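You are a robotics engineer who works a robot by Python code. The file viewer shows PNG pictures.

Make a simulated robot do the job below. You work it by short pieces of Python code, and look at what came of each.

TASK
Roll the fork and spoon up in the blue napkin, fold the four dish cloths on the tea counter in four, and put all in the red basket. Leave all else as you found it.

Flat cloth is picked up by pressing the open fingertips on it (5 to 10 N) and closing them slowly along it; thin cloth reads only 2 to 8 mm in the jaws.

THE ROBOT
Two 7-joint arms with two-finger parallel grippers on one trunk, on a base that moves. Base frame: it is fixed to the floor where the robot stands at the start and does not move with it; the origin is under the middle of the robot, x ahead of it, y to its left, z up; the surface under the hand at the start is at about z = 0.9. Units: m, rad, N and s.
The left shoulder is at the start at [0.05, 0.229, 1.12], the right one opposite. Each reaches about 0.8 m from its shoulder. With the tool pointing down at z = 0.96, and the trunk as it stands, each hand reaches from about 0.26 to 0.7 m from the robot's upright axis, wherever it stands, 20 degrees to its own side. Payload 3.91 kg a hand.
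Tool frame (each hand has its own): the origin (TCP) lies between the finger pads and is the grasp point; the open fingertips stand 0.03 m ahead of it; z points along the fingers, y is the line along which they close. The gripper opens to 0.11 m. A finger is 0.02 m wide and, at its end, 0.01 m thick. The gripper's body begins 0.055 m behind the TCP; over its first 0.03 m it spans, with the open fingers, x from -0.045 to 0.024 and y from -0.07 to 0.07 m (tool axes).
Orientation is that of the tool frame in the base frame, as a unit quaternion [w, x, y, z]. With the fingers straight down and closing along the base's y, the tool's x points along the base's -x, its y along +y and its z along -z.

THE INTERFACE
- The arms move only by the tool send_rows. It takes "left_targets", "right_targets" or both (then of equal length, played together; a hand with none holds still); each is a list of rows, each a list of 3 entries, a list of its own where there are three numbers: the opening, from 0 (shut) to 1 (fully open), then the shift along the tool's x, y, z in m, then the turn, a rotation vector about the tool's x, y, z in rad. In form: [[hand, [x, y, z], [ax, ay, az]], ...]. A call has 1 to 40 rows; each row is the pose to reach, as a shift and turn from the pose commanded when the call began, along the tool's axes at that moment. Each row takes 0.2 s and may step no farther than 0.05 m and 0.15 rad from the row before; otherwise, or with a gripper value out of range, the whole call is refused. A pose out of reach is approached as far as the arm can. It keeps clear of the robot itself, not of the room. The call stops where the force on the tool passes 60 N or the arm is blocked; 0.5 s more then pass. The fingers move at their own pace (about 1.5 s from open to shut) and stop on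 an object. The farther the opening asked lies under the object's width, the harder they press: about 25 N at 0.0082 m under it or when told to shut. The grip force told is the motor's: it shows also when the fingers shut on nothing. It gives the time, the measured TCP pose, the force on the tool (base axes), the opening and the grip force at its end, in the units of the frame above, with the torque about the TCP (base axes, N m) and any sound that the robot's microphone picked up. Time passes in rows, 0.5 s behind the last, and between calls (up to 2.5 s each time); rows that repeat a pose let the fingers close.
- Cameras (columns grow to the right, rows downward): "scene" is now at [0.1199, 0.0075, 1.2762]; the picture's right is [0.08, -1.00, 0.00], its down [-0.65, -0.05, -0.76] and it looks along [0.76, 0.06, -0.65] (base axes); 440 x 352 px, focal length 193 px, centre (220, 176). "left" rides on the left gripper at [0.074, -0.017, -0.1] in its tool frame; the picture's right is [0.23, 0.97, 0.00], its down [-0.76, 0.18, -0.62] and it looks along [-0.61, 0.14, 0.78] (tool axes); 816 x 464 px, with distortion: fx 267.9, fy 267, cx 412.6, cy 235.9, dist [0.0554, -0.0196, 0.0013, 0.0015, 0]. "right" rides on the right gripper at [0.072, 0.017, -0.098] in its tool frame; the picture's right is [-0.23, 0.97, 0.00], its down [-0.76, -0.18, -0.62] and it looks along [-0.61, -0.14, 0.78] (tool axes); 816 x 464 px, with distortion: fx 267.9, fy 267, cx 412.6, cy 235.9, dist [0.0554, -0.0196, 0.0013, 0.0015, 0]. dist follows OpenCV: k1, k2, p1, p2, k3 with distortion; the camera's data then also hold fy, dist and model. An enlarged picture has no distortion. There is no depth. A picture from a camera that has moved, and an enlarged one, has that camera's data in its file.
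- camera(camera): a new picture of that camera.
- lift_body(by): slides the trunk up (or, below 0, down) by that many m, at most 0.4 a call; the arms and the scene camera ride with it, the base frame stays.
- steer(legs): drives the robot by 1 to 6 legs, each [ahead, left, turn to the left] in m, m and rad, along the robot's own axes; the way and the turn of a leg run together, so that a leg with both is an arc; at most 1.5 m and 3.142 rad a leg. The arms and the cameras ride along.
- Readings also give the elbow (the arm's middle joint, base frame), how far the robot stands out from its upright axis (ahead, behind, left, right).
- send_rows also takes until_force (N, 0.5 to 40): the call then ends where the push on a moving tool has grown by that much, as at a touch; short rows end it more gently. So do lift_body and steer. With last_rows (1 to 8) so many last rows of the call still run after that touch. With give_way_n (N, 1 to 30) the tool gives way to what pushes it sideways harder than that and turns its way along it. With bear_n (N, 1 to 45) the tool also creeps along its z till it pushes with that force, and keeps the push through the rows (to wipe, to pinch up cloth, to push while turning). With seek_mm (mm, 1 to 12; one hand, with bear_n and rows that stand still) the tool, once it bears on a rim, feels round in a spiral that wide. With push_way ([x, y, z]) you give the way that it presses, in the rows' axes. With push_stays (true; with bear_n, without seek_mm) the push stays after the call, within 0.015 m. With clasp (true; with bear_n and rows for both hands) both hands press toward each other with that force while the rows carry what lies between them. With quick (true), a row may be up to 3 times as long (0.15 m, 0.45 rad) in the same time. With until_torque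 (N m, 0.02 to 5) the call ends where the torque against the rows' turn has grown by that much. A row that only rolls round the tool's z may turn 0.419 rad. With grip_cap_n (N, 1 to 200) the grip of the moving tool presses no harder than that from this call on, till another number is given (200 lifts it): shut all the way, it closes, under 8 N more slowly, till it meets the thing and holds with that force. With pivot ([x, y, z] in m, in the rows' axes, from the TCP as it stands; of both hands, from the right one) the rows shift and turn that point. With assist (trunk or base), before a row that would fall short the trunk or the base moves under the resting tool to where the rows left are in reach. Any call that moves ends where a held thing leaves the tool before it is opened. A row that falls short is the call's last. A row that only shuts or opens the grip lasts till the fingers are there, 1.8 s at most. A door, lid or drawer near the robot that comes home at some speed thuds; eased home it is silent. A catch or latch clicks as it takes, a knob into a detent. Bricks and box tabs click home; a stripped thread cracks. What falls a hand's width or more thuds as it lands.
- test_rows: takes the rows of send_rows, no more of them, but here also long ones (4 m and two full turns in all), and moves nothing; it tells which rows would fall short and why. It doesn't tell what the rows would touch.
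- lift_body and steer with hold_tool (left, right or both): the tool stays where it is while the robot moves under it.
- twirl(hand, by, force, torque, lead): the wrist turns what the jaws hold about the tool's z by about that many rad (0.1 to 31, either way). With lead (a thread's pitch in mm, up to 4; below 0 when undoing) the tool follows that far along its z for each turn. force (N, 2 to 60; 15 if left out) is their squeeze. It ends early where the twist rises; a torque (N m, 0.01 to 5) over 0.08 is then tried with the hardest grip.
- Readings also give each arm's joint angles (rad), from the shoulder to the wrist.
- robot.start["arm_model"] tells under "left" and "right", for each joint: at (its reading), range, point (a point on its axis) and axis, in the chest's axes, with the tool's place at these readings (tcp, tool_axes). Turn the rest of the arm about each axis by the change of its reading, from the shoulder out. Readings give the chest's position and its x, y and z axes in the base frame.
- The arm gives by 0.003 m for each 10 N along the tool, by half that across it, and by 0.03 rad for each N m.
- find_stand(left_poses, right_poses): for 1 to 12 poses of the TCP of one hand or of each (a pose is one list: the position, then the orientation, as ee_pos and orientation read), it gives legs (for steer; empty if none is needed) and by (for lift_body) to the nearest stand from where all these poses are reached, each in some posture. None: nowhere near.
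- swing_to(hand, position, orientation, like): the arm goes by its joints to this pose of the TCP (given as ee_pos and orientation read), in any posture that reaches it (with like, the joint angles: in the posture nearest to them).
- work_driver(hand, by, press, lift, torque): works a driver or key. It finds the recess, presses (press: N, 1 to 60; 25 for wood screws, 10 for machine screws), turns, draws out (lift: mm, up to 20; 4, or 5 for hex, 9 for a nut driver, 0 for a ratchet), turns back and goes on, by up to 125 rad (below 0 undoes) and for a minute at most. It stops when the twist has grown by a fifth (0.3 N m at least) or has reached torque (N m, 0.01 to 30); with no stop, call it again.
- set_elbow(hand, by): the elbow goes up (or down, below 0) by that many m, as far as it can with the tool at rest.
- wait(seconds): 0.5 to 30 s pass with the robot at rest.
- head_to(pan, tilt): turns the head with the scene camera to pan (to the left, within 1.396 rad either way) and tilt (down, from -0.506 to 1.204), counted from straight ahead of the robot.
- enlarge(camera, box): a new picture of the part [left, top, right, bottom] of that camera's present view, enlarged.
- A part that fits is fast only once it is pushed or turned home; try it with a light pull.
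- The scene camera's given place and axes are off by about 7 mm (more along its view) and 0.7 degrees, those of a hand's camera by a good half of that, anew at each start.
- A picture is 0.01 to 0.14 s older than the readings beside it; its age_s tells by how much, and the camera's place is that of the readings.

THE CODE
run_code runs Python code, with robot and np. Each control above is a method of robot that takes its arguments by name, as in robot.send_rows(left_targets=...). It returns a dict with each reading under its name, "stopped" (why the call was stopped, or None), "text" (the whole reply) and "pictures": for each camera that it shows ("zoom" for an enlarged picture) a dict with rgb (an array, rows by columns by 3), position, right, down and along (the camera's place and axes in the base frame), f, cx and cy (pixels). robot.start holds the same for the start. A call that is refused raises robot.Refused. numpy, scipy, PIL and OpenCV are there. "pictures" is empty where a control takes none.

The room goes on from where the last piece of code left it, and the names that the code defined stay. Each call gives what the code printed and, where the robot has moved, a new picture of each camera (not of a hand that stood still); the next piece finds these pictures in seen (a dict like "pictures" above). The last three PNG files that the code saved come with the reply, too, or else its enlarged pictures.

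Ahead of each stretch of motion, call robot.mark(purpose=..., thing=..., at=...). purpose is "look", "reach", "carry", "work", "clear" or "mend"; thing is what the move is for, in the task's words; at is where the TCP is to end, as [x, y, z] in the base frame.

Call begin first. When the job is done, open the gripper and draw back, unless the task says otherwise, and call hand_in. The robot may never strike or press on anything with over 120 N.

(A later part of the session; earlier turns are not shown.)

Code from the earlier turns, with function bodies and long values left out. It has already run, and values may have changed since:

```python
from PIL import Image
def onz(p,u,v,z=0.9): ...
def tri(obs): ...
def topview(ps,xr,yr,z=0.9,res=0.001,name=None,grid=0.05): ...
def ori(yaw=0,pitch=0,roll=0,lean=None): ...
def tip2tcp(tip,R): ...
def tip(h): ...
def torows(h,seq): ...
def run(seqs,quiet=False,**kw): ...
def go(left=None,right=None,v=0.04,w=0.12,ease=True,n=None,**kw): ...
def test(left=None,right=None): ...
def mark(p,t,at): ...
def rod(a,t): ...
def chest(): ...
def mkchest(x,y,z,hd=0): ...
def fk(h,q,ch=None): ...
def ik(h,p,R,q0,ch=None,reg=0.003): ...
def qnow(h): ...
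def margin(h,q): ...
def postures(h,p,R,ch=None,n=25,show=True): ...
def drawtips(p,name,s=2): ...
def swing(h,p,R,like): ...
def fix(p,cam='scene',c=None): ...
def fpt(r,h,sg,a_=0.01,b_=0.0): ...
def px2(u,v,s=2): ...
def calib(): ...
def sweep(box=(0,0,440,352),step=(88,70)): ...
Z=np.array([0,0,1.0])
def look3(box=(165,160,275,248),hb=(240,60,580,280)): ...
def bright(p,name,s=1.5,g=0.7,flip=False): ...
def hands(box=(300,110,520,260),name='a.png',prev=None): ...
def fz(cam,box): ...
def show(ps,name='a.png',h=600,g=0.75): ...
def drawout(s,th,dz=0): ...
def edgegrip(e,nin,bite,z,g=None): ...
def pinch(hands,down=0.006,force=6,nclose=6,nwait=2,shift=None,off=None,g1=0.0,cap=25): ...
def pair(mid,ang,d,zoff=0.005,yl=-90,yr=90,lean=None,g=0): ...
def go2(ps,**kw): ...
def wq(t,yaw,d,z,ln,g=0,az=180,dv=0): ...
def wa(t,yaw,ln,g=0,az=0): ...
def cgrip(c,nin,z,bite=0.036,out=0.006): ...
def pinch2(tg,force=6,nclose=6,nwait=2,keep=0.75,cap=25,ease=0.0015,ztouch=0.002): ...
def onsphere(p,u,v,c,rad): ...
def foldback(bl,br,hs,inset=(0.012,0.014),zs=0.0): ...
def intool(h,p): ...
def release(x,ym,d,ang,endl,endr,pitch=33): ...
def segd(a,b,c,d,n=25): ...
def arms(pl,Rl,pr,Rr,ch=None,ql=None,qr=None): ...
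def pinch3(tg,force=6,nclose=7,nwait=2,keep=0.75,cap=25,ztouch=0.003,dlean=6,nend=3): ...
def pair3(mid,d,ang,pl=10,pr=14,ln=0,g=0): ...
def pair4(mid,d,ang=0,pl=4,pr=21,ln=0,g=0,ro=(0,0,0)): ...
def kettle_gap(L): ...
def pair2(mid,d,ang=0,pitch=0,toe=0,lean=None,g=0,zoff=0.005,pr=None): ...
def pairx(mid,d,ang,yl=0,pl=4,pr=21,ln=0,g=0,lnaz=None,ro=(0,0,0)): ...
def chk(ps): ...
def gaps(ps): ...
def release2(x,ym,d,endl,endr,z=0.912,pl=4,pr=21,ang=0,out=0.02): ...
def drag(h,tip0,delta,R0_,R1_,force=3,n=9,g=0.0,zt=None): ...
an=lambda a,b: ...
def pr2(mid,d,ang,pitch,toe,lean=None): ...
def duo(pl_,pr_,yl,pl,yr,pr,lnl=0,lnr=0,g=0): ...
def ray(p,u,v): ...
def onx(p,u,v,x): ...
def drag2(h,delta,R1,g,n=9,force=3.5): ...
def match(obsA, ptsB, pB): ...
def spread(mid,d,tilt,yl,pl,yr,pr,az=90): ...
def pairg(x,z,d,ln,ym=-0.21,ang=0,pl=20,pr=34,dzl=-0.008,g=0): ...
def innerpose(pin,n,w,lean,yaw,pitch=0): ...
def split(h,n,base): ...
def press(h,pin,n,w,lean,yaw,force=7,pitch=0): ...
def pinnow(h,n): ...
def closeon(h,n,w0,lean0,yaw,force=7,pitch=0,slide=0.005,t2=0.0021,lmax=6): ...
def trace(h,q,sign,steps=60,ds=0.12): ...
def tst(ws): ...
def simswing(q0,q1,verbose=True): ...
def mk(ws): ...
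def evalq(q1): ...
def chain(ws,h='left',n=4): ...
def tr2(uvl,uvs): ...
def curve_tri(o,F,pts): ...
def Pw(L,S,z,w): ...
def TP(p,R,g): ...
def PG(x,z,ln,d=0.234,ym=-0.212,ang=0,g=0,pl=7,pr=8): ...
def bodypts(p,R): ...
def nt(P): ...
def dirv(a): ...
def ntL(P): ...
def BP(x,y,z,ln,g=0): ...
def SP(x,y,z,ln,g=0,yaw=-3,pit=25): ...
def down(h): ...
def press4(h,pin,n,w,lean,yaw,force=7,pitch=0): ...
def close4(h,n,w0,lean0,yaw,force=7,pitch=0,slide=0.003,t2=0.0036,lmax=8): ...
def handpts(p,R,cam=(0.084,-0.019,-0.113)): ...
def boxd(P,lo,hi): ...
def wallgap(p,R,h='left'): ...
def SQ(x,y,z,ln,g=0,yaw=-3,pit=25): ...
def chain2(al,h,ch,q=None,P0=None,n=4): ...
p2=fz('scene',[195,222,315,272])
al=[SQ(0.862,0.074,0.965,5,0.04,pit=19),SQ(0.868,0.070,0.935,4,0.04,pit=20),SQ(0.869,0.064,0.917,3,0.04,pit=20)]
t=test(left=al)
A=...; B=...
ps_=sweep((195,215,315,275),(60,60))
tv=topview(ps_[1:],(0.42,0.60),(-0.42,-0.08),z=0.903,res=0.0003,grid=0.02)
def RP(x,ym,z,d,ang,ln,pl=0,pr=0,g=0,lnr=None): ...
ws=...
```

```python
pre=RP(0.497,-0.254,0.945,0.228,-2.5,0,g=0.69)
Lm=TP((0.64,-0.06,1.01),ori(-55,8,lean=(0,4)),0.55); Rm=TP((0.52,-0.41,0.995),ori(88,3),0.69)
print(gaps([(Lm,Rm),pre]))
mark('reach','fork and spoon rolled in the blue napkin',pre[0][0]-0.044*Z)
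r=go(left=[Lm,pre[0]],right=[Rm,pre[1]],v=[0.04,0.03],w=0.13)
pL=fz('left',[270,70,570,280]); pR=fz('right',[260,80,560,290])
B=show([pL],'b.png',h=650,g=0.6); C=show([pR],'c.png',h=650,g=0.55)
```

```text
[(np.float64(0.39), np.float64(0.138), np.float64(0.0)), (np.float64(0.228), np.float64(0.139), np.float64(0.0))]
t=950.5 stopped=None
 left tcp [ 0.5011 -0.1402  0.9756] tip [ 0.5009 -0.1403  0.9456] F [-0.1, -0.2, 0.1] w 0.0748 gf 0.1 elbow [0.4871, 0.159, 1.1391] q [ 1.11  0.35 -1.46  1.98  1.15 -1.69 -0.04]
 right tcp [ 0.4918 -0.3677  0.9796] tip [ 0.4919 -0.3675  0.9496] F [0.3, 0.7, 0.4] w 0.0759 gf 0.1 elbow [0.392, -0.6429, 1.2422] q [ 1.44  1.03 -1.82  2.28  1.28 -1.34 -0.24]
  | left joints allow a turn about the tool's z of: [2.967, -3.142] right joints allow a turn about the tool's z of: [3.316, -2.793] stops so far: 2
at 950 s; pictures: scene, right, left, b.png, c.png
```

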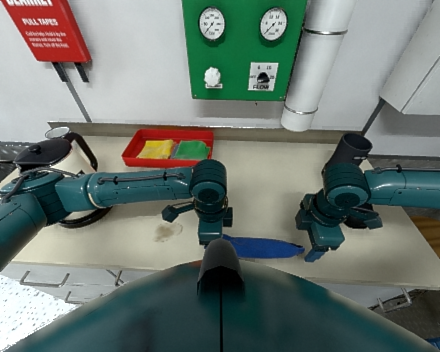

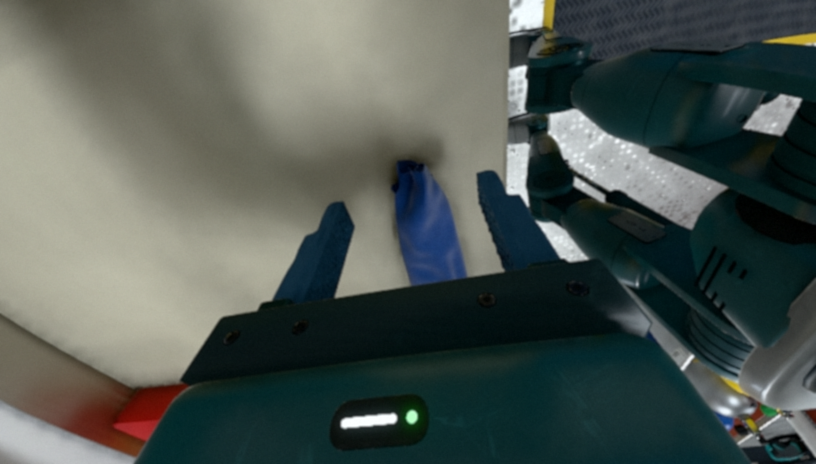

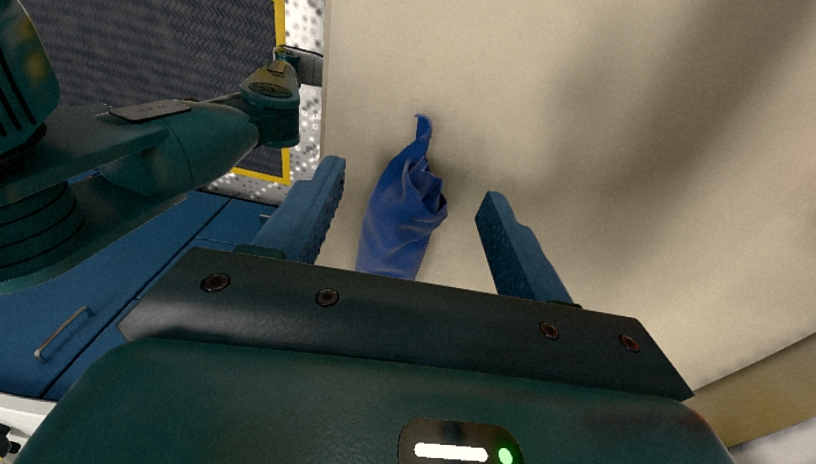

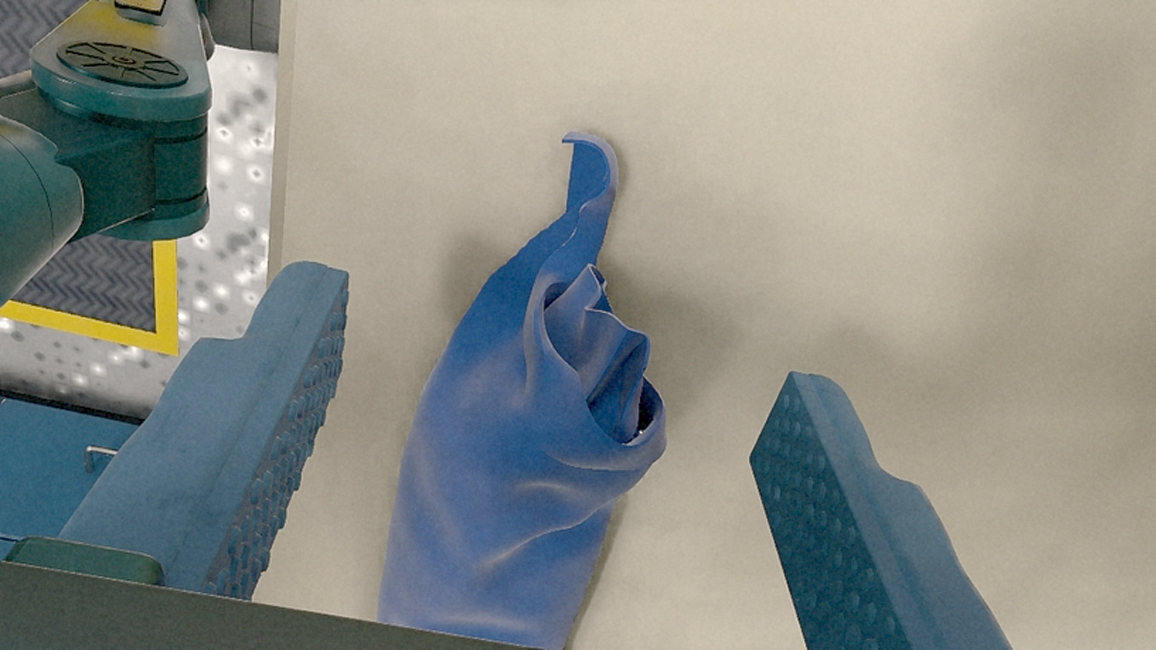

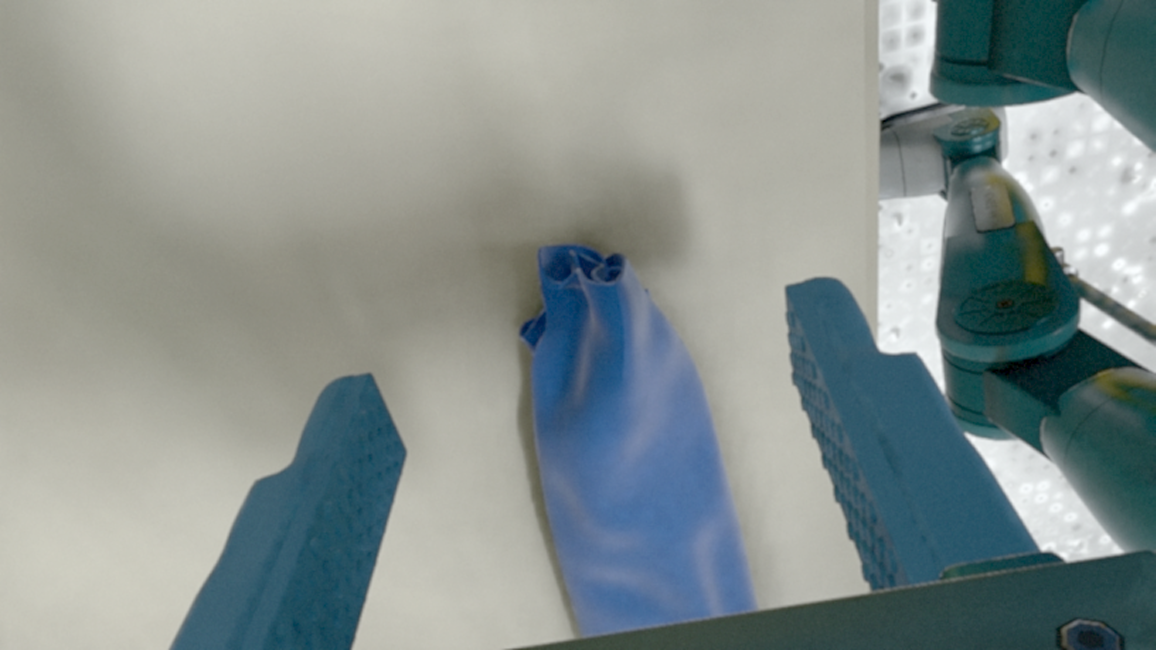

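```python
p2=fz('left',[385,135,465,235]); B2=show([p2],'b.png',h=700,g=0.55)
for nm,uv,z in (('glint',(643,430),0.90),('glint',(643,430),0.91),('inner end',(592,268),0.91),('inner2',(648,340),0.915),('outer far',(665,430),0.915),('near',(480,290),0.9),('near2',(430,380),0.902),('tail',(590,135),0.9),('base',(598,255),0.896)):
    print(nm,z,np.round(onz(*B(*uv),z),4))
for nm,uv,z in (('end far',(540,250),0.905),('end near',(625,258),0.91),('flap',(522,332),0.903),('far',(535,420),0.908),('near',(705,400),0.908)):
    print(nm,z,np.round(onz(*C(*uv),z),4))
```

```text
glint 0.9 [ 0.5288 -0.1789  0.9   ]
glint 0.91 [ 0.5265 -0.1726  0.91  ]
inner end 0.91 [ 0.5063 -0.1356  0.91  ]
inner2 0.915 [ 0.5208 -0.147   0.915 ]
outer far 0.915 [ 0.5303 -0.1685  0.915 ]
near 0.9 [ 0.4838 -0.1493  0.9   ]
near2 0.902 [ 0.4749 -0.1732  0.902 ]
tail 0.9 [ 0.5013 -0.1127  0.9   ]
base 0.896 [ 0.5086 -0.1381  0.896 ]
end far 0.905 [ 0.4994 -0.3752  0.905 ]
end near 0.91 [ 0.4821 -0.3707  0.91  ]
flap 0.903 [ 0.5098 -0.3568  0.903 ]
far 0.908 [ 0.5131 -0.3359  0.908 ]
near 0.908 [ 0.4725 -0.3303  0.908 ]
at 950 s; pictures: b.png
```

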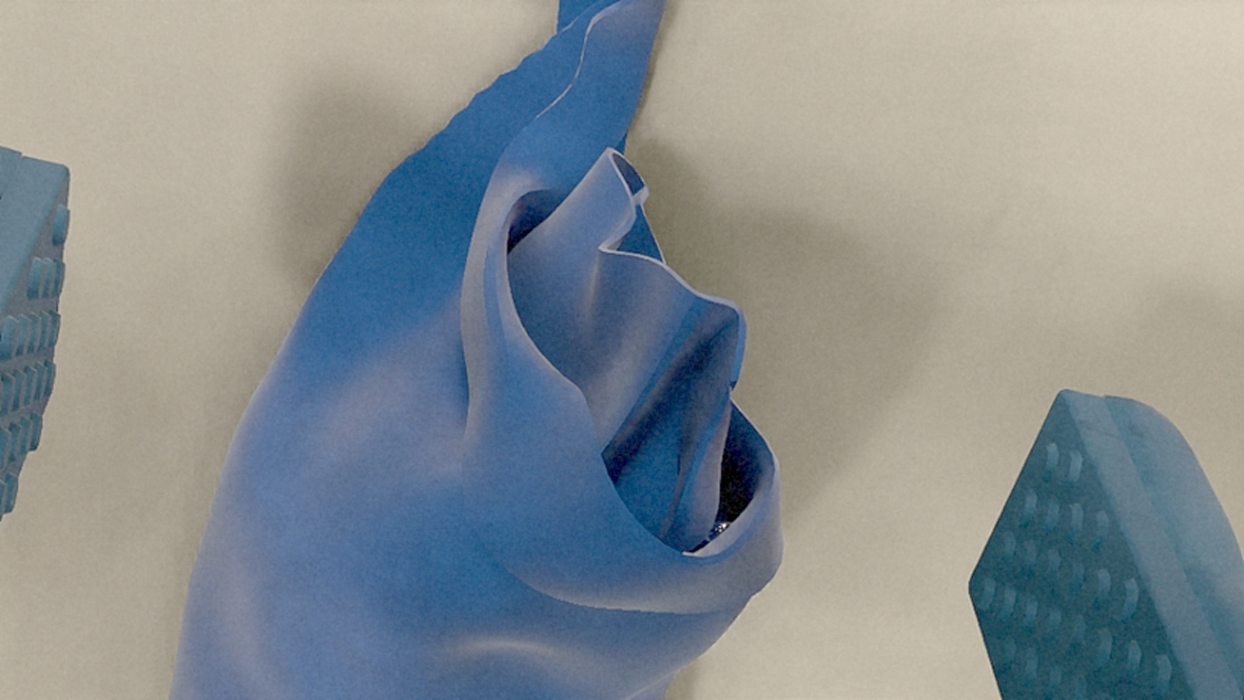

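```python
RL=ori(-92.5,0); RR=ori(87.5,0)
tl=np.array([0.502,-0.1435,0.8985]); tr=np.array([0.491,-0.3655,0.9035])
r=go(left=[TP(tl+0.012*Z,RL,0.6),TP(tl,RL,0.57)],right=[TP(tr+0.012*Z,RR,0.55),TP(tr,RR,0.5)],v=[0.016,0.008],quiet=True)
print(r['left_ft_force'],r['right_ft_force'])
gl=[0.47,0.37,0.27,0.17,0.08,0,0,0]; gr=[0.42,0.34,0.26,0.17,0.08,0,0,0]
r=run({'left':[TP(tl,RL,g) for g in gl],'right':[TP(tr,RR,g) for g in gr]},grip_cap_n=20)
pL=fz('left',[320,110,520,270]); pR=fz('right',[310,120,510,280])
B=show([pL,pR],'b.png',h=520,g=0.55)
p2=fz('scene',[195,222,315,272]); C=show([p2],'c.png',h=600,g=0.6)
```

```text
[-0.2, -0.1, 0.0] [0.0, 0.4, 0.9]
t=956.3 stopped=None
 left tcp [ 0.5021 -0.1431  0.9295] tip [ 0.5021 -0.1431  0.8995] F [0.0, -0.1, 0.5] w 0.0042 gf 24.3 elbow [0.4769, 0.157, 1.1201] q [ 1.04  0.34 -1.53  1.91  1.05 -1.6  -0.07]
 right tcp [ 0.4908 -0.366   0.9337] tip [ 0.4908 -0.3661  0.9037] F [0.3, 0.3, 1.3] w 0.0043 gf 24.9 elbow [0.4009, -0.634, 1.2251] q [ 1.36  0.98 -1.89  2.21  1.16 -1.25 -0.21]
  | left joints allow a turn about the tool's z of: [3.142, -3.316] right joints allow a turn about the tool's z of: [3.316, -2.967] stops so far: 2
at 956 s; pictures: scene, right, left, b.png, c.png
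```

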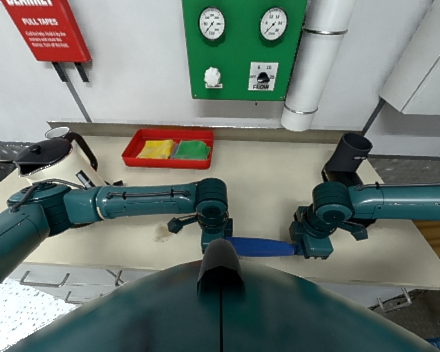

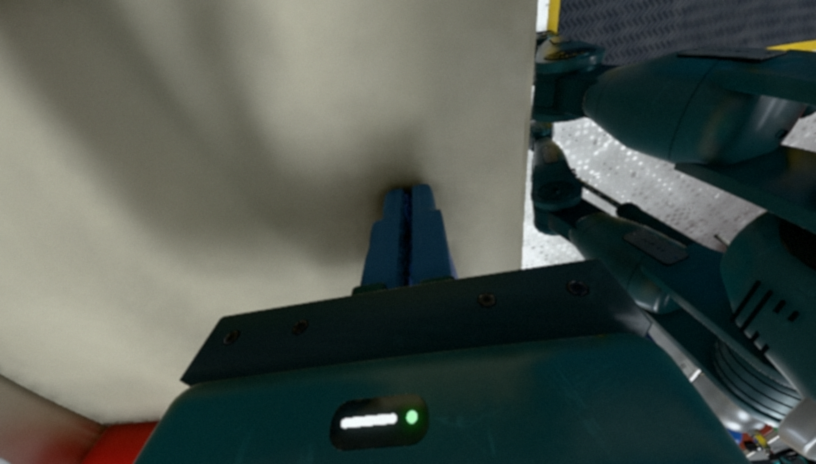

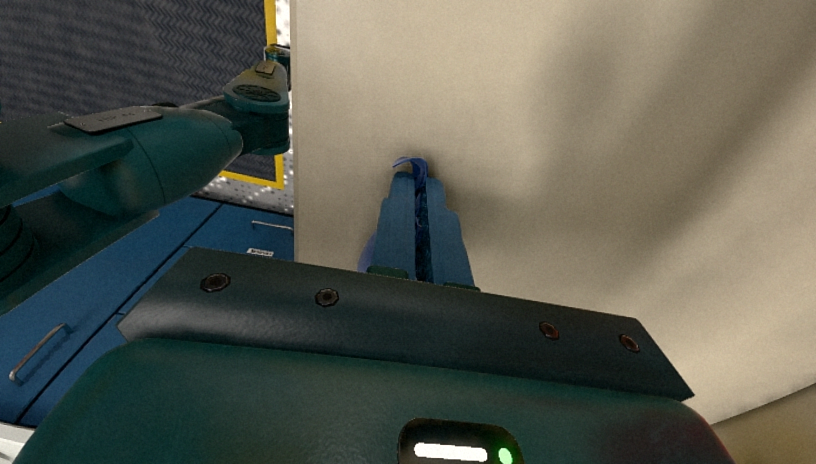

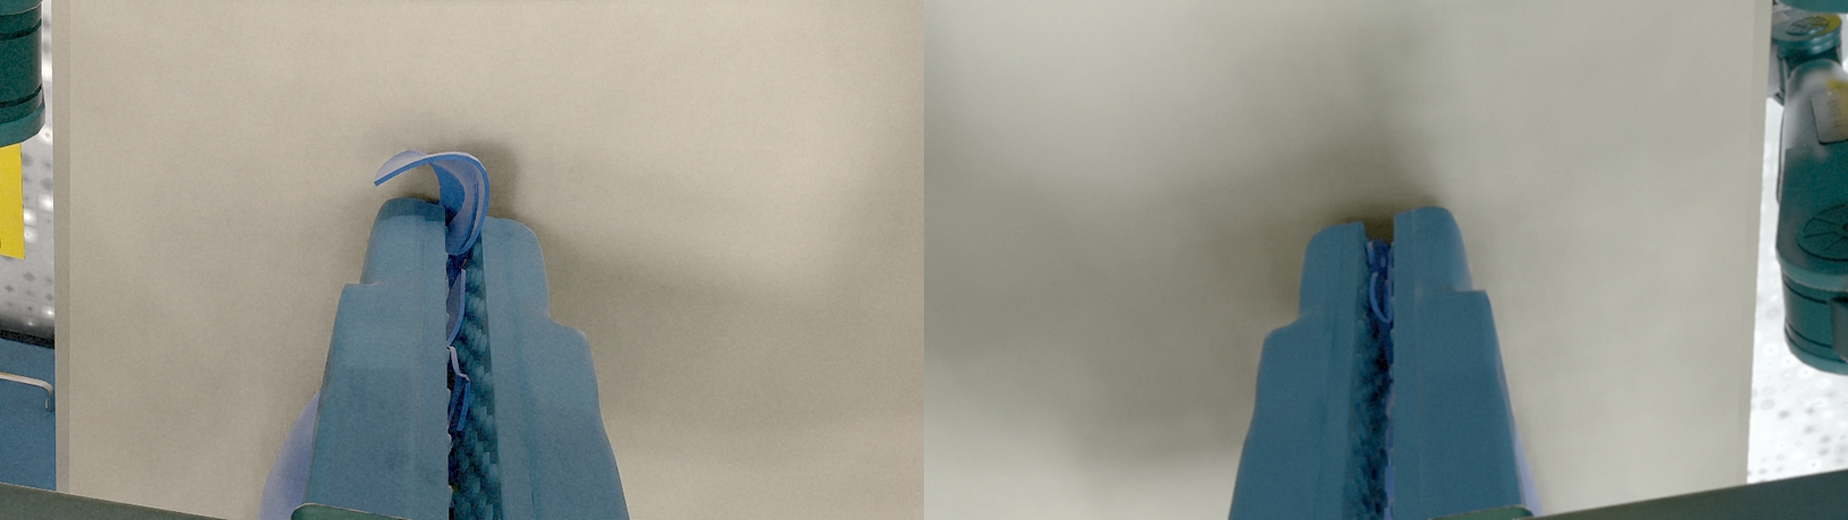

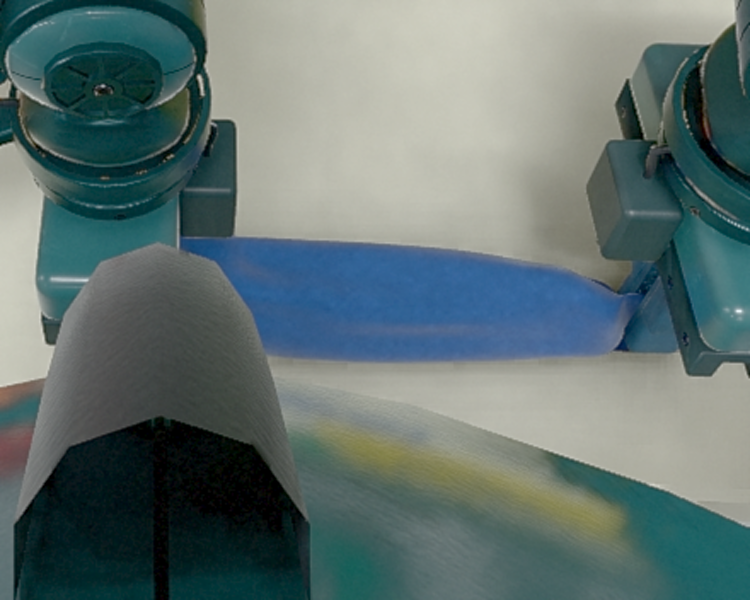

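```python
print(tip('left'), tip('right'))
```

```text
[ 0.50214145 -0.14314337  0.89950006] [ 0.4907982  -0.36608483  0.90370012]
at 956 s; pictures: none, as the robot has not moved
```

```python
ps=[robot.camera(camera=c)['pictures'][c] for c in ('left','right')]
show(ps,'a.png',h=464)
s=fz('scene',[100,95,330,290]); show([s],'b.png',h=800)
al=[RP(0.515,-0.245,0.955,0.223,-2.8,4),RP(0.62,-0.17,1.0,0.222,-3,14,pl=0,pr=5),RP(0.74,-0.06,1.01,0.222,-3.3,24,pl=-3,pr=10,lnr=28),RP(0.85,0.005,0.995,0.221,-3.3,28,pl=-7,pr=14,lnr=36),RP(0.882,0.02,0.95,0.221,-3.3,27,pl=-8,pr=16,lnr=38),RP(0.885,0.02,0.928,0.221,-3.3,27,pl=-8,pr=16,lnr=38)]
test(left=[a[0] for a in al],right=[a[1] for a in al])
print(gaps(al))
print([(wallgap(a[0][0],a[0][1],'left'),wallgap(a[1][0],a[1][1],'right')) for a in al])
chain2([a[0] for a in al],'left',None);chain2([a[1] for a in al],'right',None)
```

```text
every row is in reach
[(np.float64(0.223), np.float64(0.138), np.float64(0.0)), (np.float64(0.236), np.float64(0.143), np.float64(0.0)), (np.float64(0.242), np.float64(0.13), np.float64(0.0)), (np.float64(0.24), np.float64(0.098), np.float64(0.0)), (np.float64(0.243), np.float64(0.089), np.float64(0.0)), (np.float64(0.243), np.float64(0.087), np.float64(0.0))]
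[(np.float64(0.278), np.float64(0.301)), (np.float64(0.191), np.float64(0.212)), (np.float64(0.133), np.float64(0.11)), (np.float64(0.122), np.float64(0.045)), (np.float64(0.133), np.float64(0.05)), (np.float64(0.14), np.float64(0.061))]
[ 1.13  0.37 -1.46  2.    1.11 -1.68 -0.05] 0.0 [0.488 0.166 1.147] 0.138
[ 1.25  0.59 -1.38  1.93  1.09 -1.59 -0.33] 0.0 [0.475 0.227 1.188] 0.143
[ 1.28  0.74 -1.36  1.66  1.01 -1.36 -0.69] 0.0 [0.453 0.265 1.205] 0.13
[ 1.31  0.58 -1.37  1.11  1.   -1.16 -1.01] 0.0 [0.482 0.224 1.205] 0.098
[ 1.28  0.41 -1.36  0.74  1.03 -1.03 -1.18] 0.0 [0.5   0.178 1.19 ] 0.089
[ 1.25  0.37 -1.36  0.64  1.04 -0.97 -1.22] 0.0 [0.502 0.164 1.182] 0.087
[ 1.47  0.99 -1.82  2.28  1.24 -1.35 -0.18] 0.0 [ 0.405 -0.635  1.247] 0.579
[ 1.54  0.73 -1.71  2.03  1.25 -1.3  -0.18] 0.0 [ 0.463 -0.579  1.259] 0.508
[ 1.51  0.36 -1.69  1.6   1.06 -1.15 -0.19] 0.0 [ 0.515 -0.478  1.249] 0.404
[ 1.43  0.04 -1.68  0.97  1.04 -0.88 -0.44] 0.0 [ 0.526 -0.379  1.224] 0.355
[ 1.32 -0.13 -1.65  0.58  1.1  -0.69 -0.66] 0.0 [ 0.514 -0.325  1.193] 0.35
[ 1.27 -0.2  -1.64  0.44  1.14 -0.64 -0.76] 0.0 [ 0.505 -0.306  1.181] 0.35
at 956 s; pictures: scene, a.png, b.png
```

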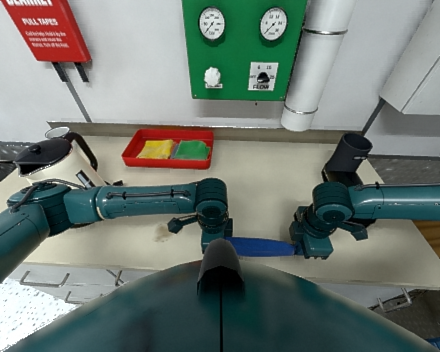

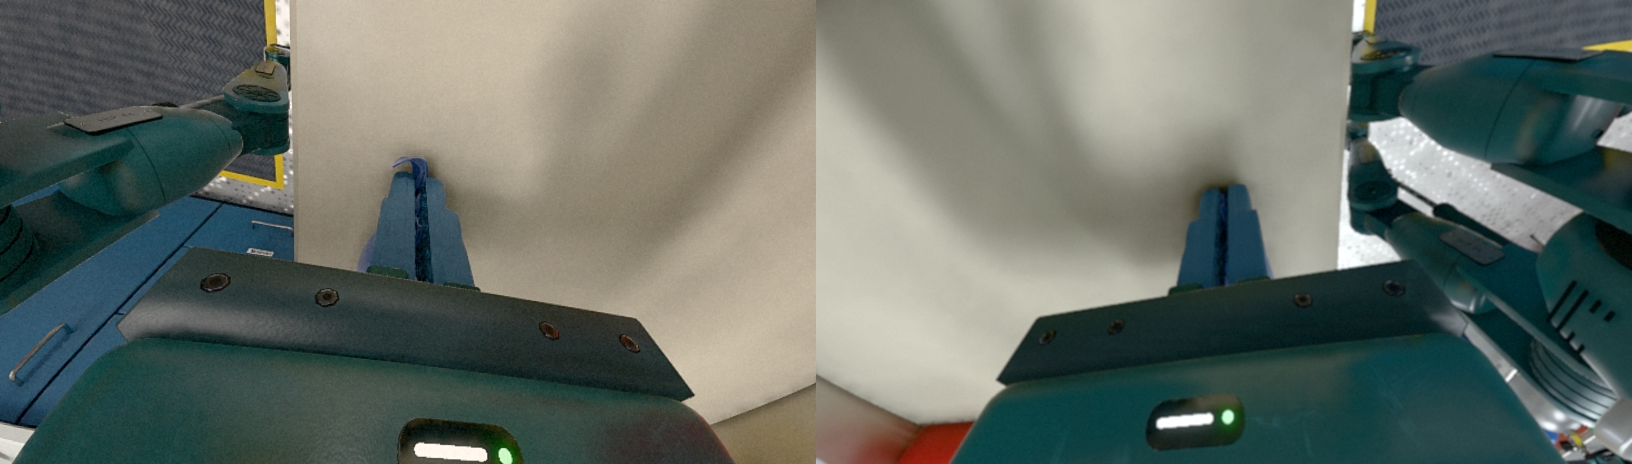

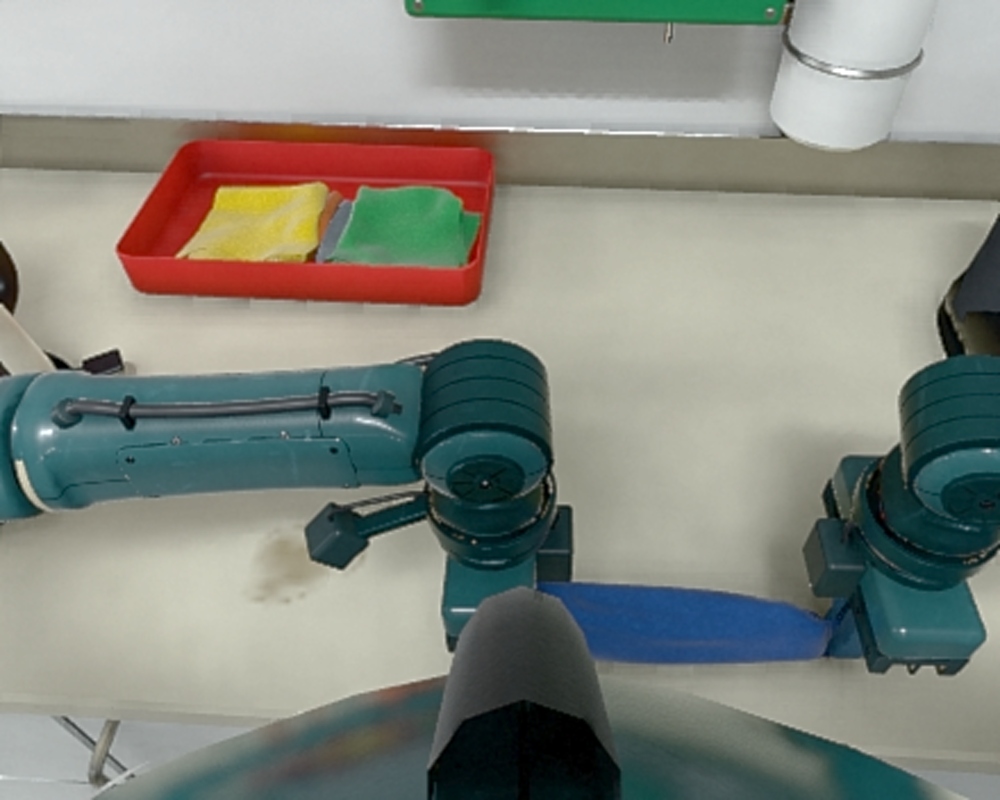

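```python
a0=RP(0.500,-0.252,0.925,0.223,-2.8,1); a1=RP(0.525,-0.238,0.965,0.223,-2.8,5,pr=1)
mark('carry','fork and spoon rolled in the blue napkin',a1[0][0])
r=go2([a0,a1],v=0.014,w=0.05)
ps=[robot.camera(camera=c)['pictures'][c] for c in ('left','right')]
show(ps,'a.png',h=464)
s=fz('scene',[180,180,350,290]); show([s],'b.png',h=700)
```

```text
t=958.2 stopped=None
 left tcp [ 0.5284 -0.1272  0.9947] tip [ 0.5309 -0.1271  0.9648] F [0.0, 0.4, -0.4] w 0.0040 gf 24.2 elbow [0.489, 0.1711, 1.153] q [ 1.15  0.39 -1.44  2.    1.12 -1.7  -0.07]
 right tcp [ 0.5174 -0.3492  0.9991] tip [ 0.52   -0.3487  0.9692] F [0.2, -0.5, 0.1] w 0.0043 gf 25.0 elbow [0.4081, -0.6319, 1.248] q [ 1.48  0.97 -1.78  2.26  1.26 -1.35 -0.18]
  | left joints allow a turn about the tool's z of: [2.967, -3.316] right joints allow a turn about the tool's z of: [3.316, -2.793] stops so far: 2
at 958 s; pictures: scene, right, left, a.png, b.png
```

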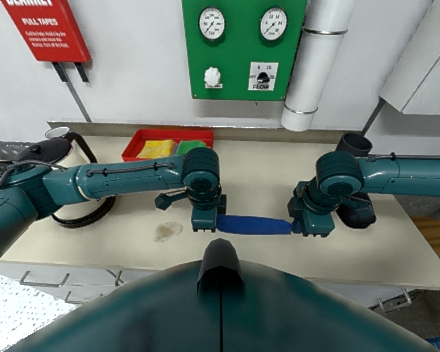

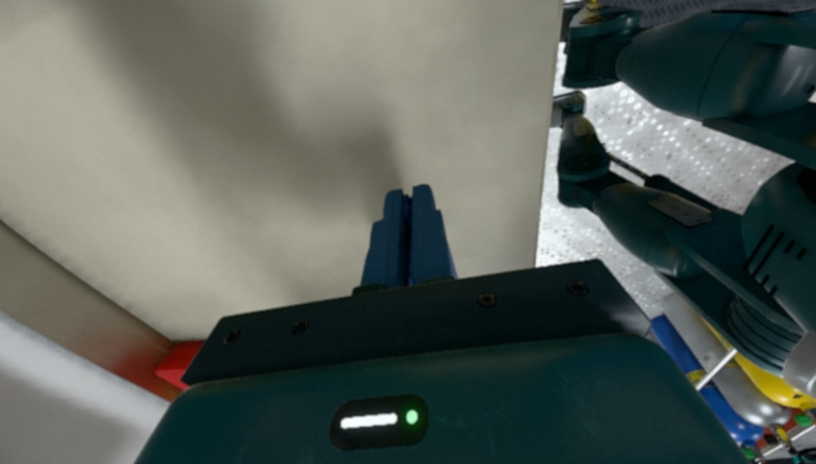

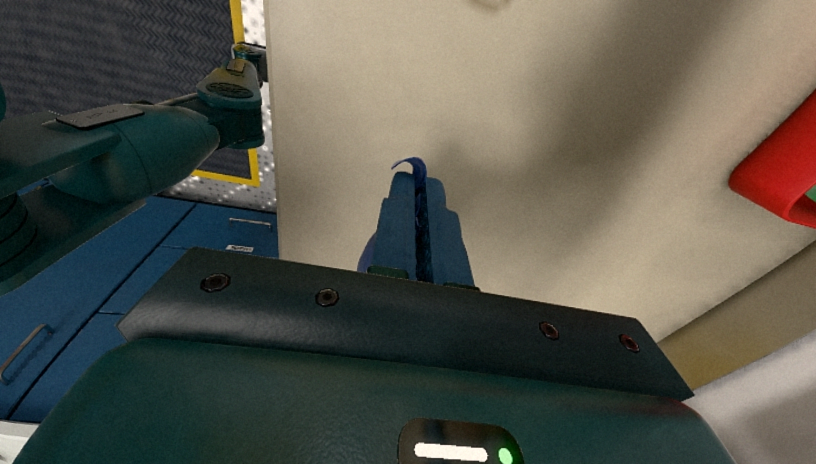

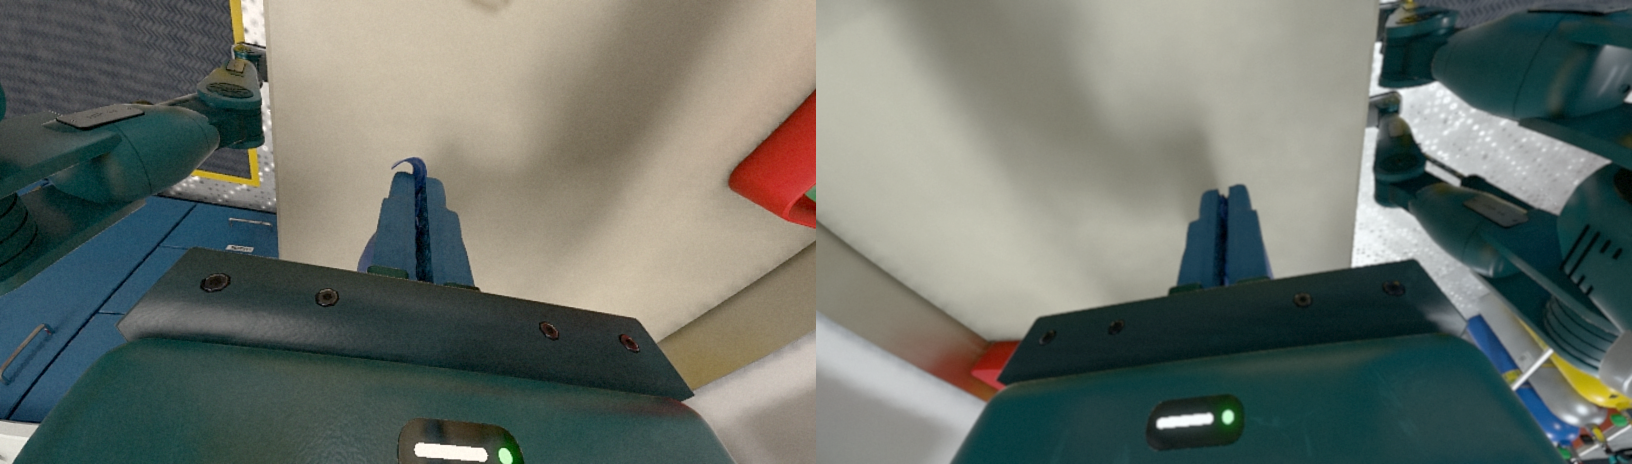

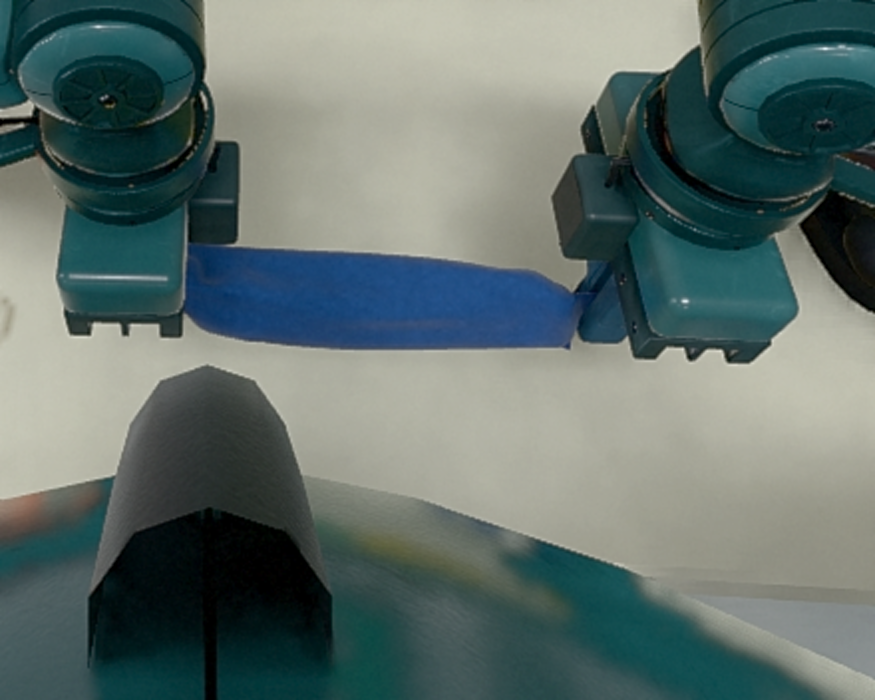

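```python
al=[RP(0.62,-0.17,0.99,0.223,-3,14,pl=0,pr=5),RP(0.74,-0.06,0.995,0.222,-3.3,23,pl=-3,pr=10,lnr=27),RP(0.84,0.005,0.985,0.222,-3.3,27,pl=-7,pr=14,lnr=35),RP(0.885,0.022,0.958,0.222,-3.3,27,pl=-8,pr=16,lnr=38)]
print(gaps(al)); print([(wallgap(a[0][0],a[0][1],'left'),wallgap(a[1][0],a[1][1],'right')) for a in al])
mark('carry','fork and spoon rolled in the blue napkin',al[-1][0][0])
r=go2(al,v=[0.025,0.025,0.02,0.012],w=0.06)
ps=[robot.camera(camera=c)['pictures'][c] for c in ('left','right')]
show(ps,'a.png',h=464)
s=fz('scene',[100,95,220,185]); A=show([s],'b.png',h=800)
```

```text
[(np.float64(0.237), np.float64(0.141), np.float64(0.0)), (np.float64(0.242), np.float64(0.124), np.float64(0.0)), (np.float64(0.241), np.float64(0.094), np.float64(0.0)), (np.float64(0.244), np.float64(0.092), np.float64(0.0))]
[(np.float64(0.194), np.float64(0.214)), (np.float64(0.135), np.float64(0.114)), (np.float64(0.126), np.float64(0.057)), (np.float64(0.134), np.float64(0.043))]
t=963.2 stopped=None
 left tcp [0.8779 0.1294 0.9839] tip [0.8918 0.1326 0.9575] F [-0.3, -0.9, -0.4] w 0.0039 gf 24.9 elbow [0.4999, 0.1789, 1.192] q [ 1.28  0.42 -1.34  0.73  1.03 -1.03 -1.2 ]
 right tcp [ 0.8595 -0.0963  0.9843] tip [ 0.8776 -0.0892  0.9615] F [0.5, 2.6, 1.0] w 0.0043 gf 24.6 elbow [0.5128, -0.3229, 1.1939] q [ 1.32 -0.14 -1.61  0.57  1.08 -0.72 -0.69]
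  | left joints allow a turn about the tool's z of: [1.745, -4.363] right joints allow a turn about the tool's z of: [3.84, -2.269] stops so far: 2
at 963 s; pictures: scene, right, left, a.png, b.png
```

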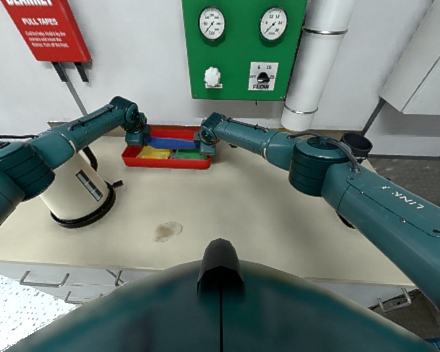

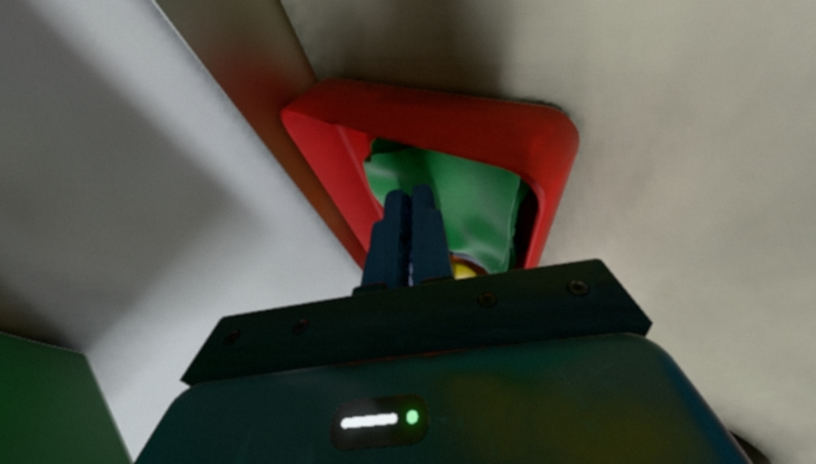

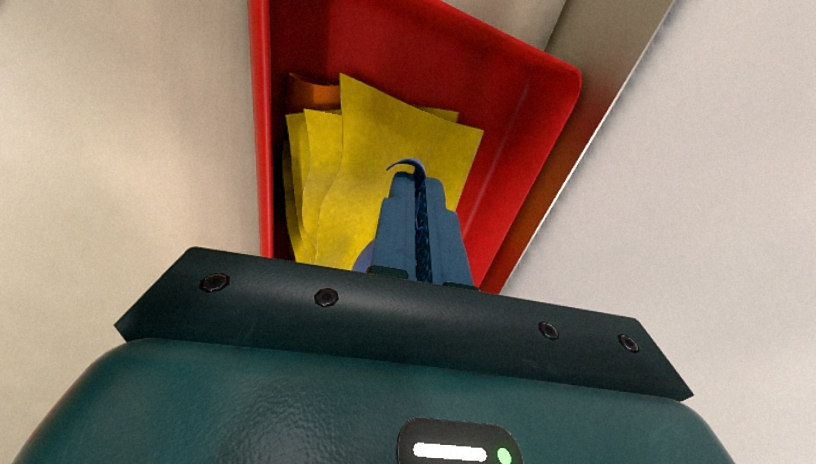

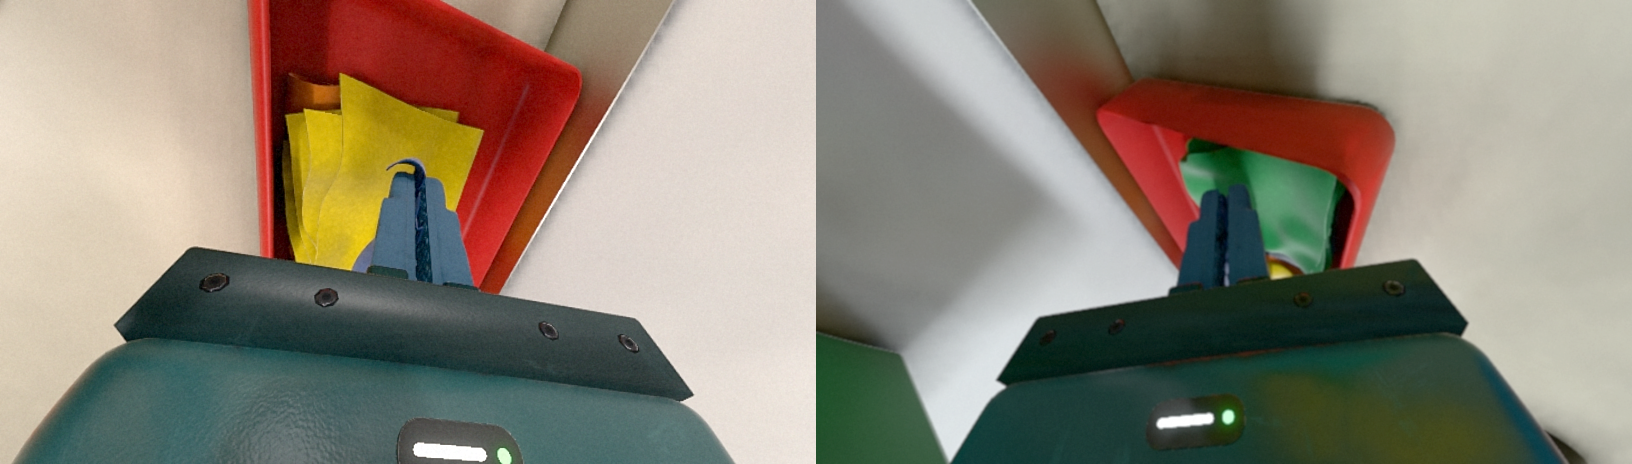

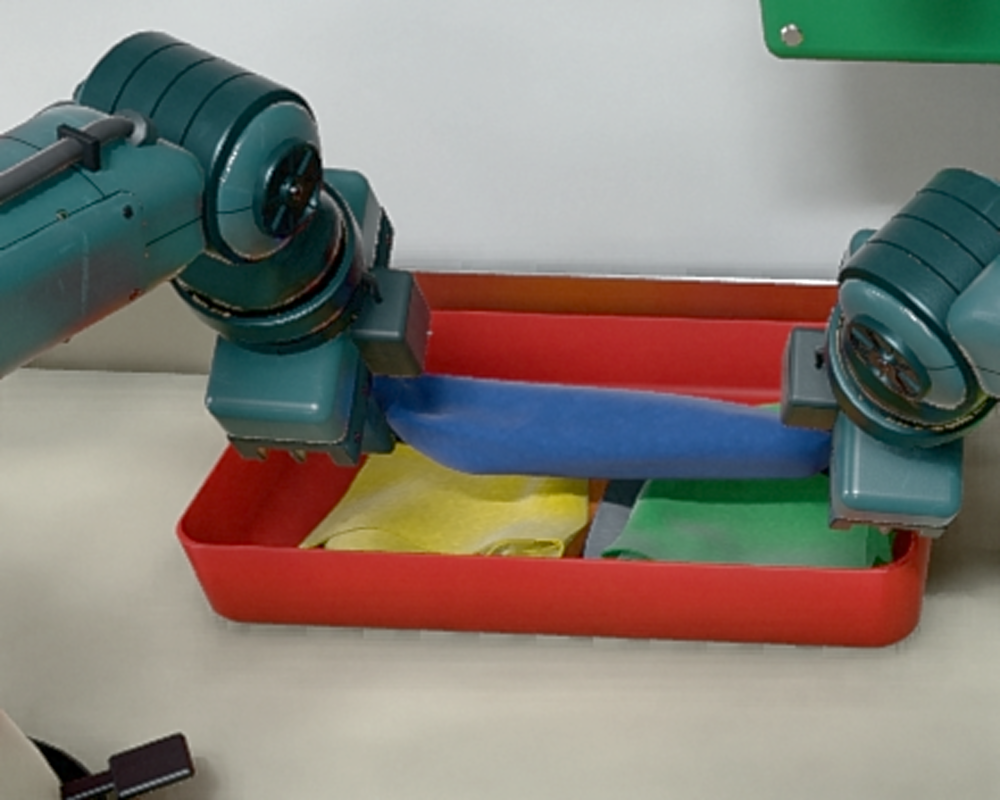

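```python
al=[RP(0.886,0.027,0.935,0.222,-3.3,27,pl=-8,pr=16,lnr=38),RP(0.886,0.028,0.919,0.222,-3.3,27,pl=-8,pr=16,lnr=38)]
test(left=[a[0] for a in al],right=[a[1] for a in al])
print(gaps(al)); chain2([a[1] for a in al],'right',None)
```

```text
every row is in reach
[(np.float64(0.244), np.float64(0.084), np.float64(0.0)), (np.float64(0.244), np.float64(0.081), np.float64(0.0))]
[ 1.28 -0.23 -1.59  0.41  1.11 -0.65 -0.78] 0.0 [ 0.504 -0.298  1.183] 0.344
[ 1.24 -0.31 -1.56  0.24  1.16 -0.6  -0.9 ] 0.0 [ 0.493 -0.274  1.176] 0.344
at 963 s; pictures: scene
```

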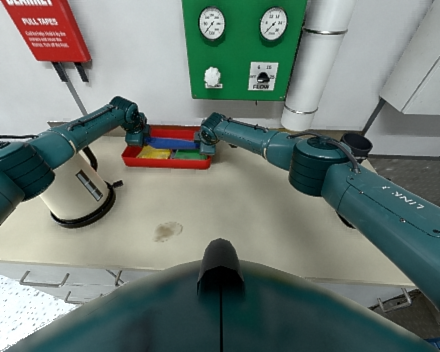

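```python
al=[RP(0.884,0.025,0.937,0.222,-3.3,27,pl=-8,pr=16,lnr=38.5),RP(0.883,0.025,0.919,0.222,-3.3,27,pl=-8,pr=16,lnr=39)]
mark('carry','fork and spoon rolled in the blue napkin',al[-1][0][0])
r=go2(al,v=0.008,w=0.05)
ps=[robot.camera(camera=c)['pictures'][c] for c in ('left','right')]
show(ps,'a.png',h=464)
s=fz('scene',[100,95,220,185]); A=show([s],'b.png',h=800)
```

```text
t=964.8 stopped=None
 left tcp [0.8753 0.1318 0.9468] tip [0.8889 0.1352 0.9203] F [0.1, -0.9, 1.5] w 0.0039 gf 24.5 elbow [0.5002, 0.166, 1.176] q [ 1.23  0.37 -1.34  0.64  1.02 -0.96 -1.23]
 right tcp [ 0.8585 -0.093   0.9457] tip [ 0.8772 -0.0859  0.9233] F [0.6, 2.5, 0.9] w 0.0043 gf 25.4 elbow [0.5011, -0.2981, 1.173] q [ 1.24 -0.22 -1.6   0.4   1.07 -0.61 -0.75]
  | left joints allow a turn about the tool's z of: [1.745, -4.363] right joints allow a turn about the tool's z of: [3.84, -2.269] stops so far: 2
at 965 s; pictures: scene, right, left, a.png, b.png
```

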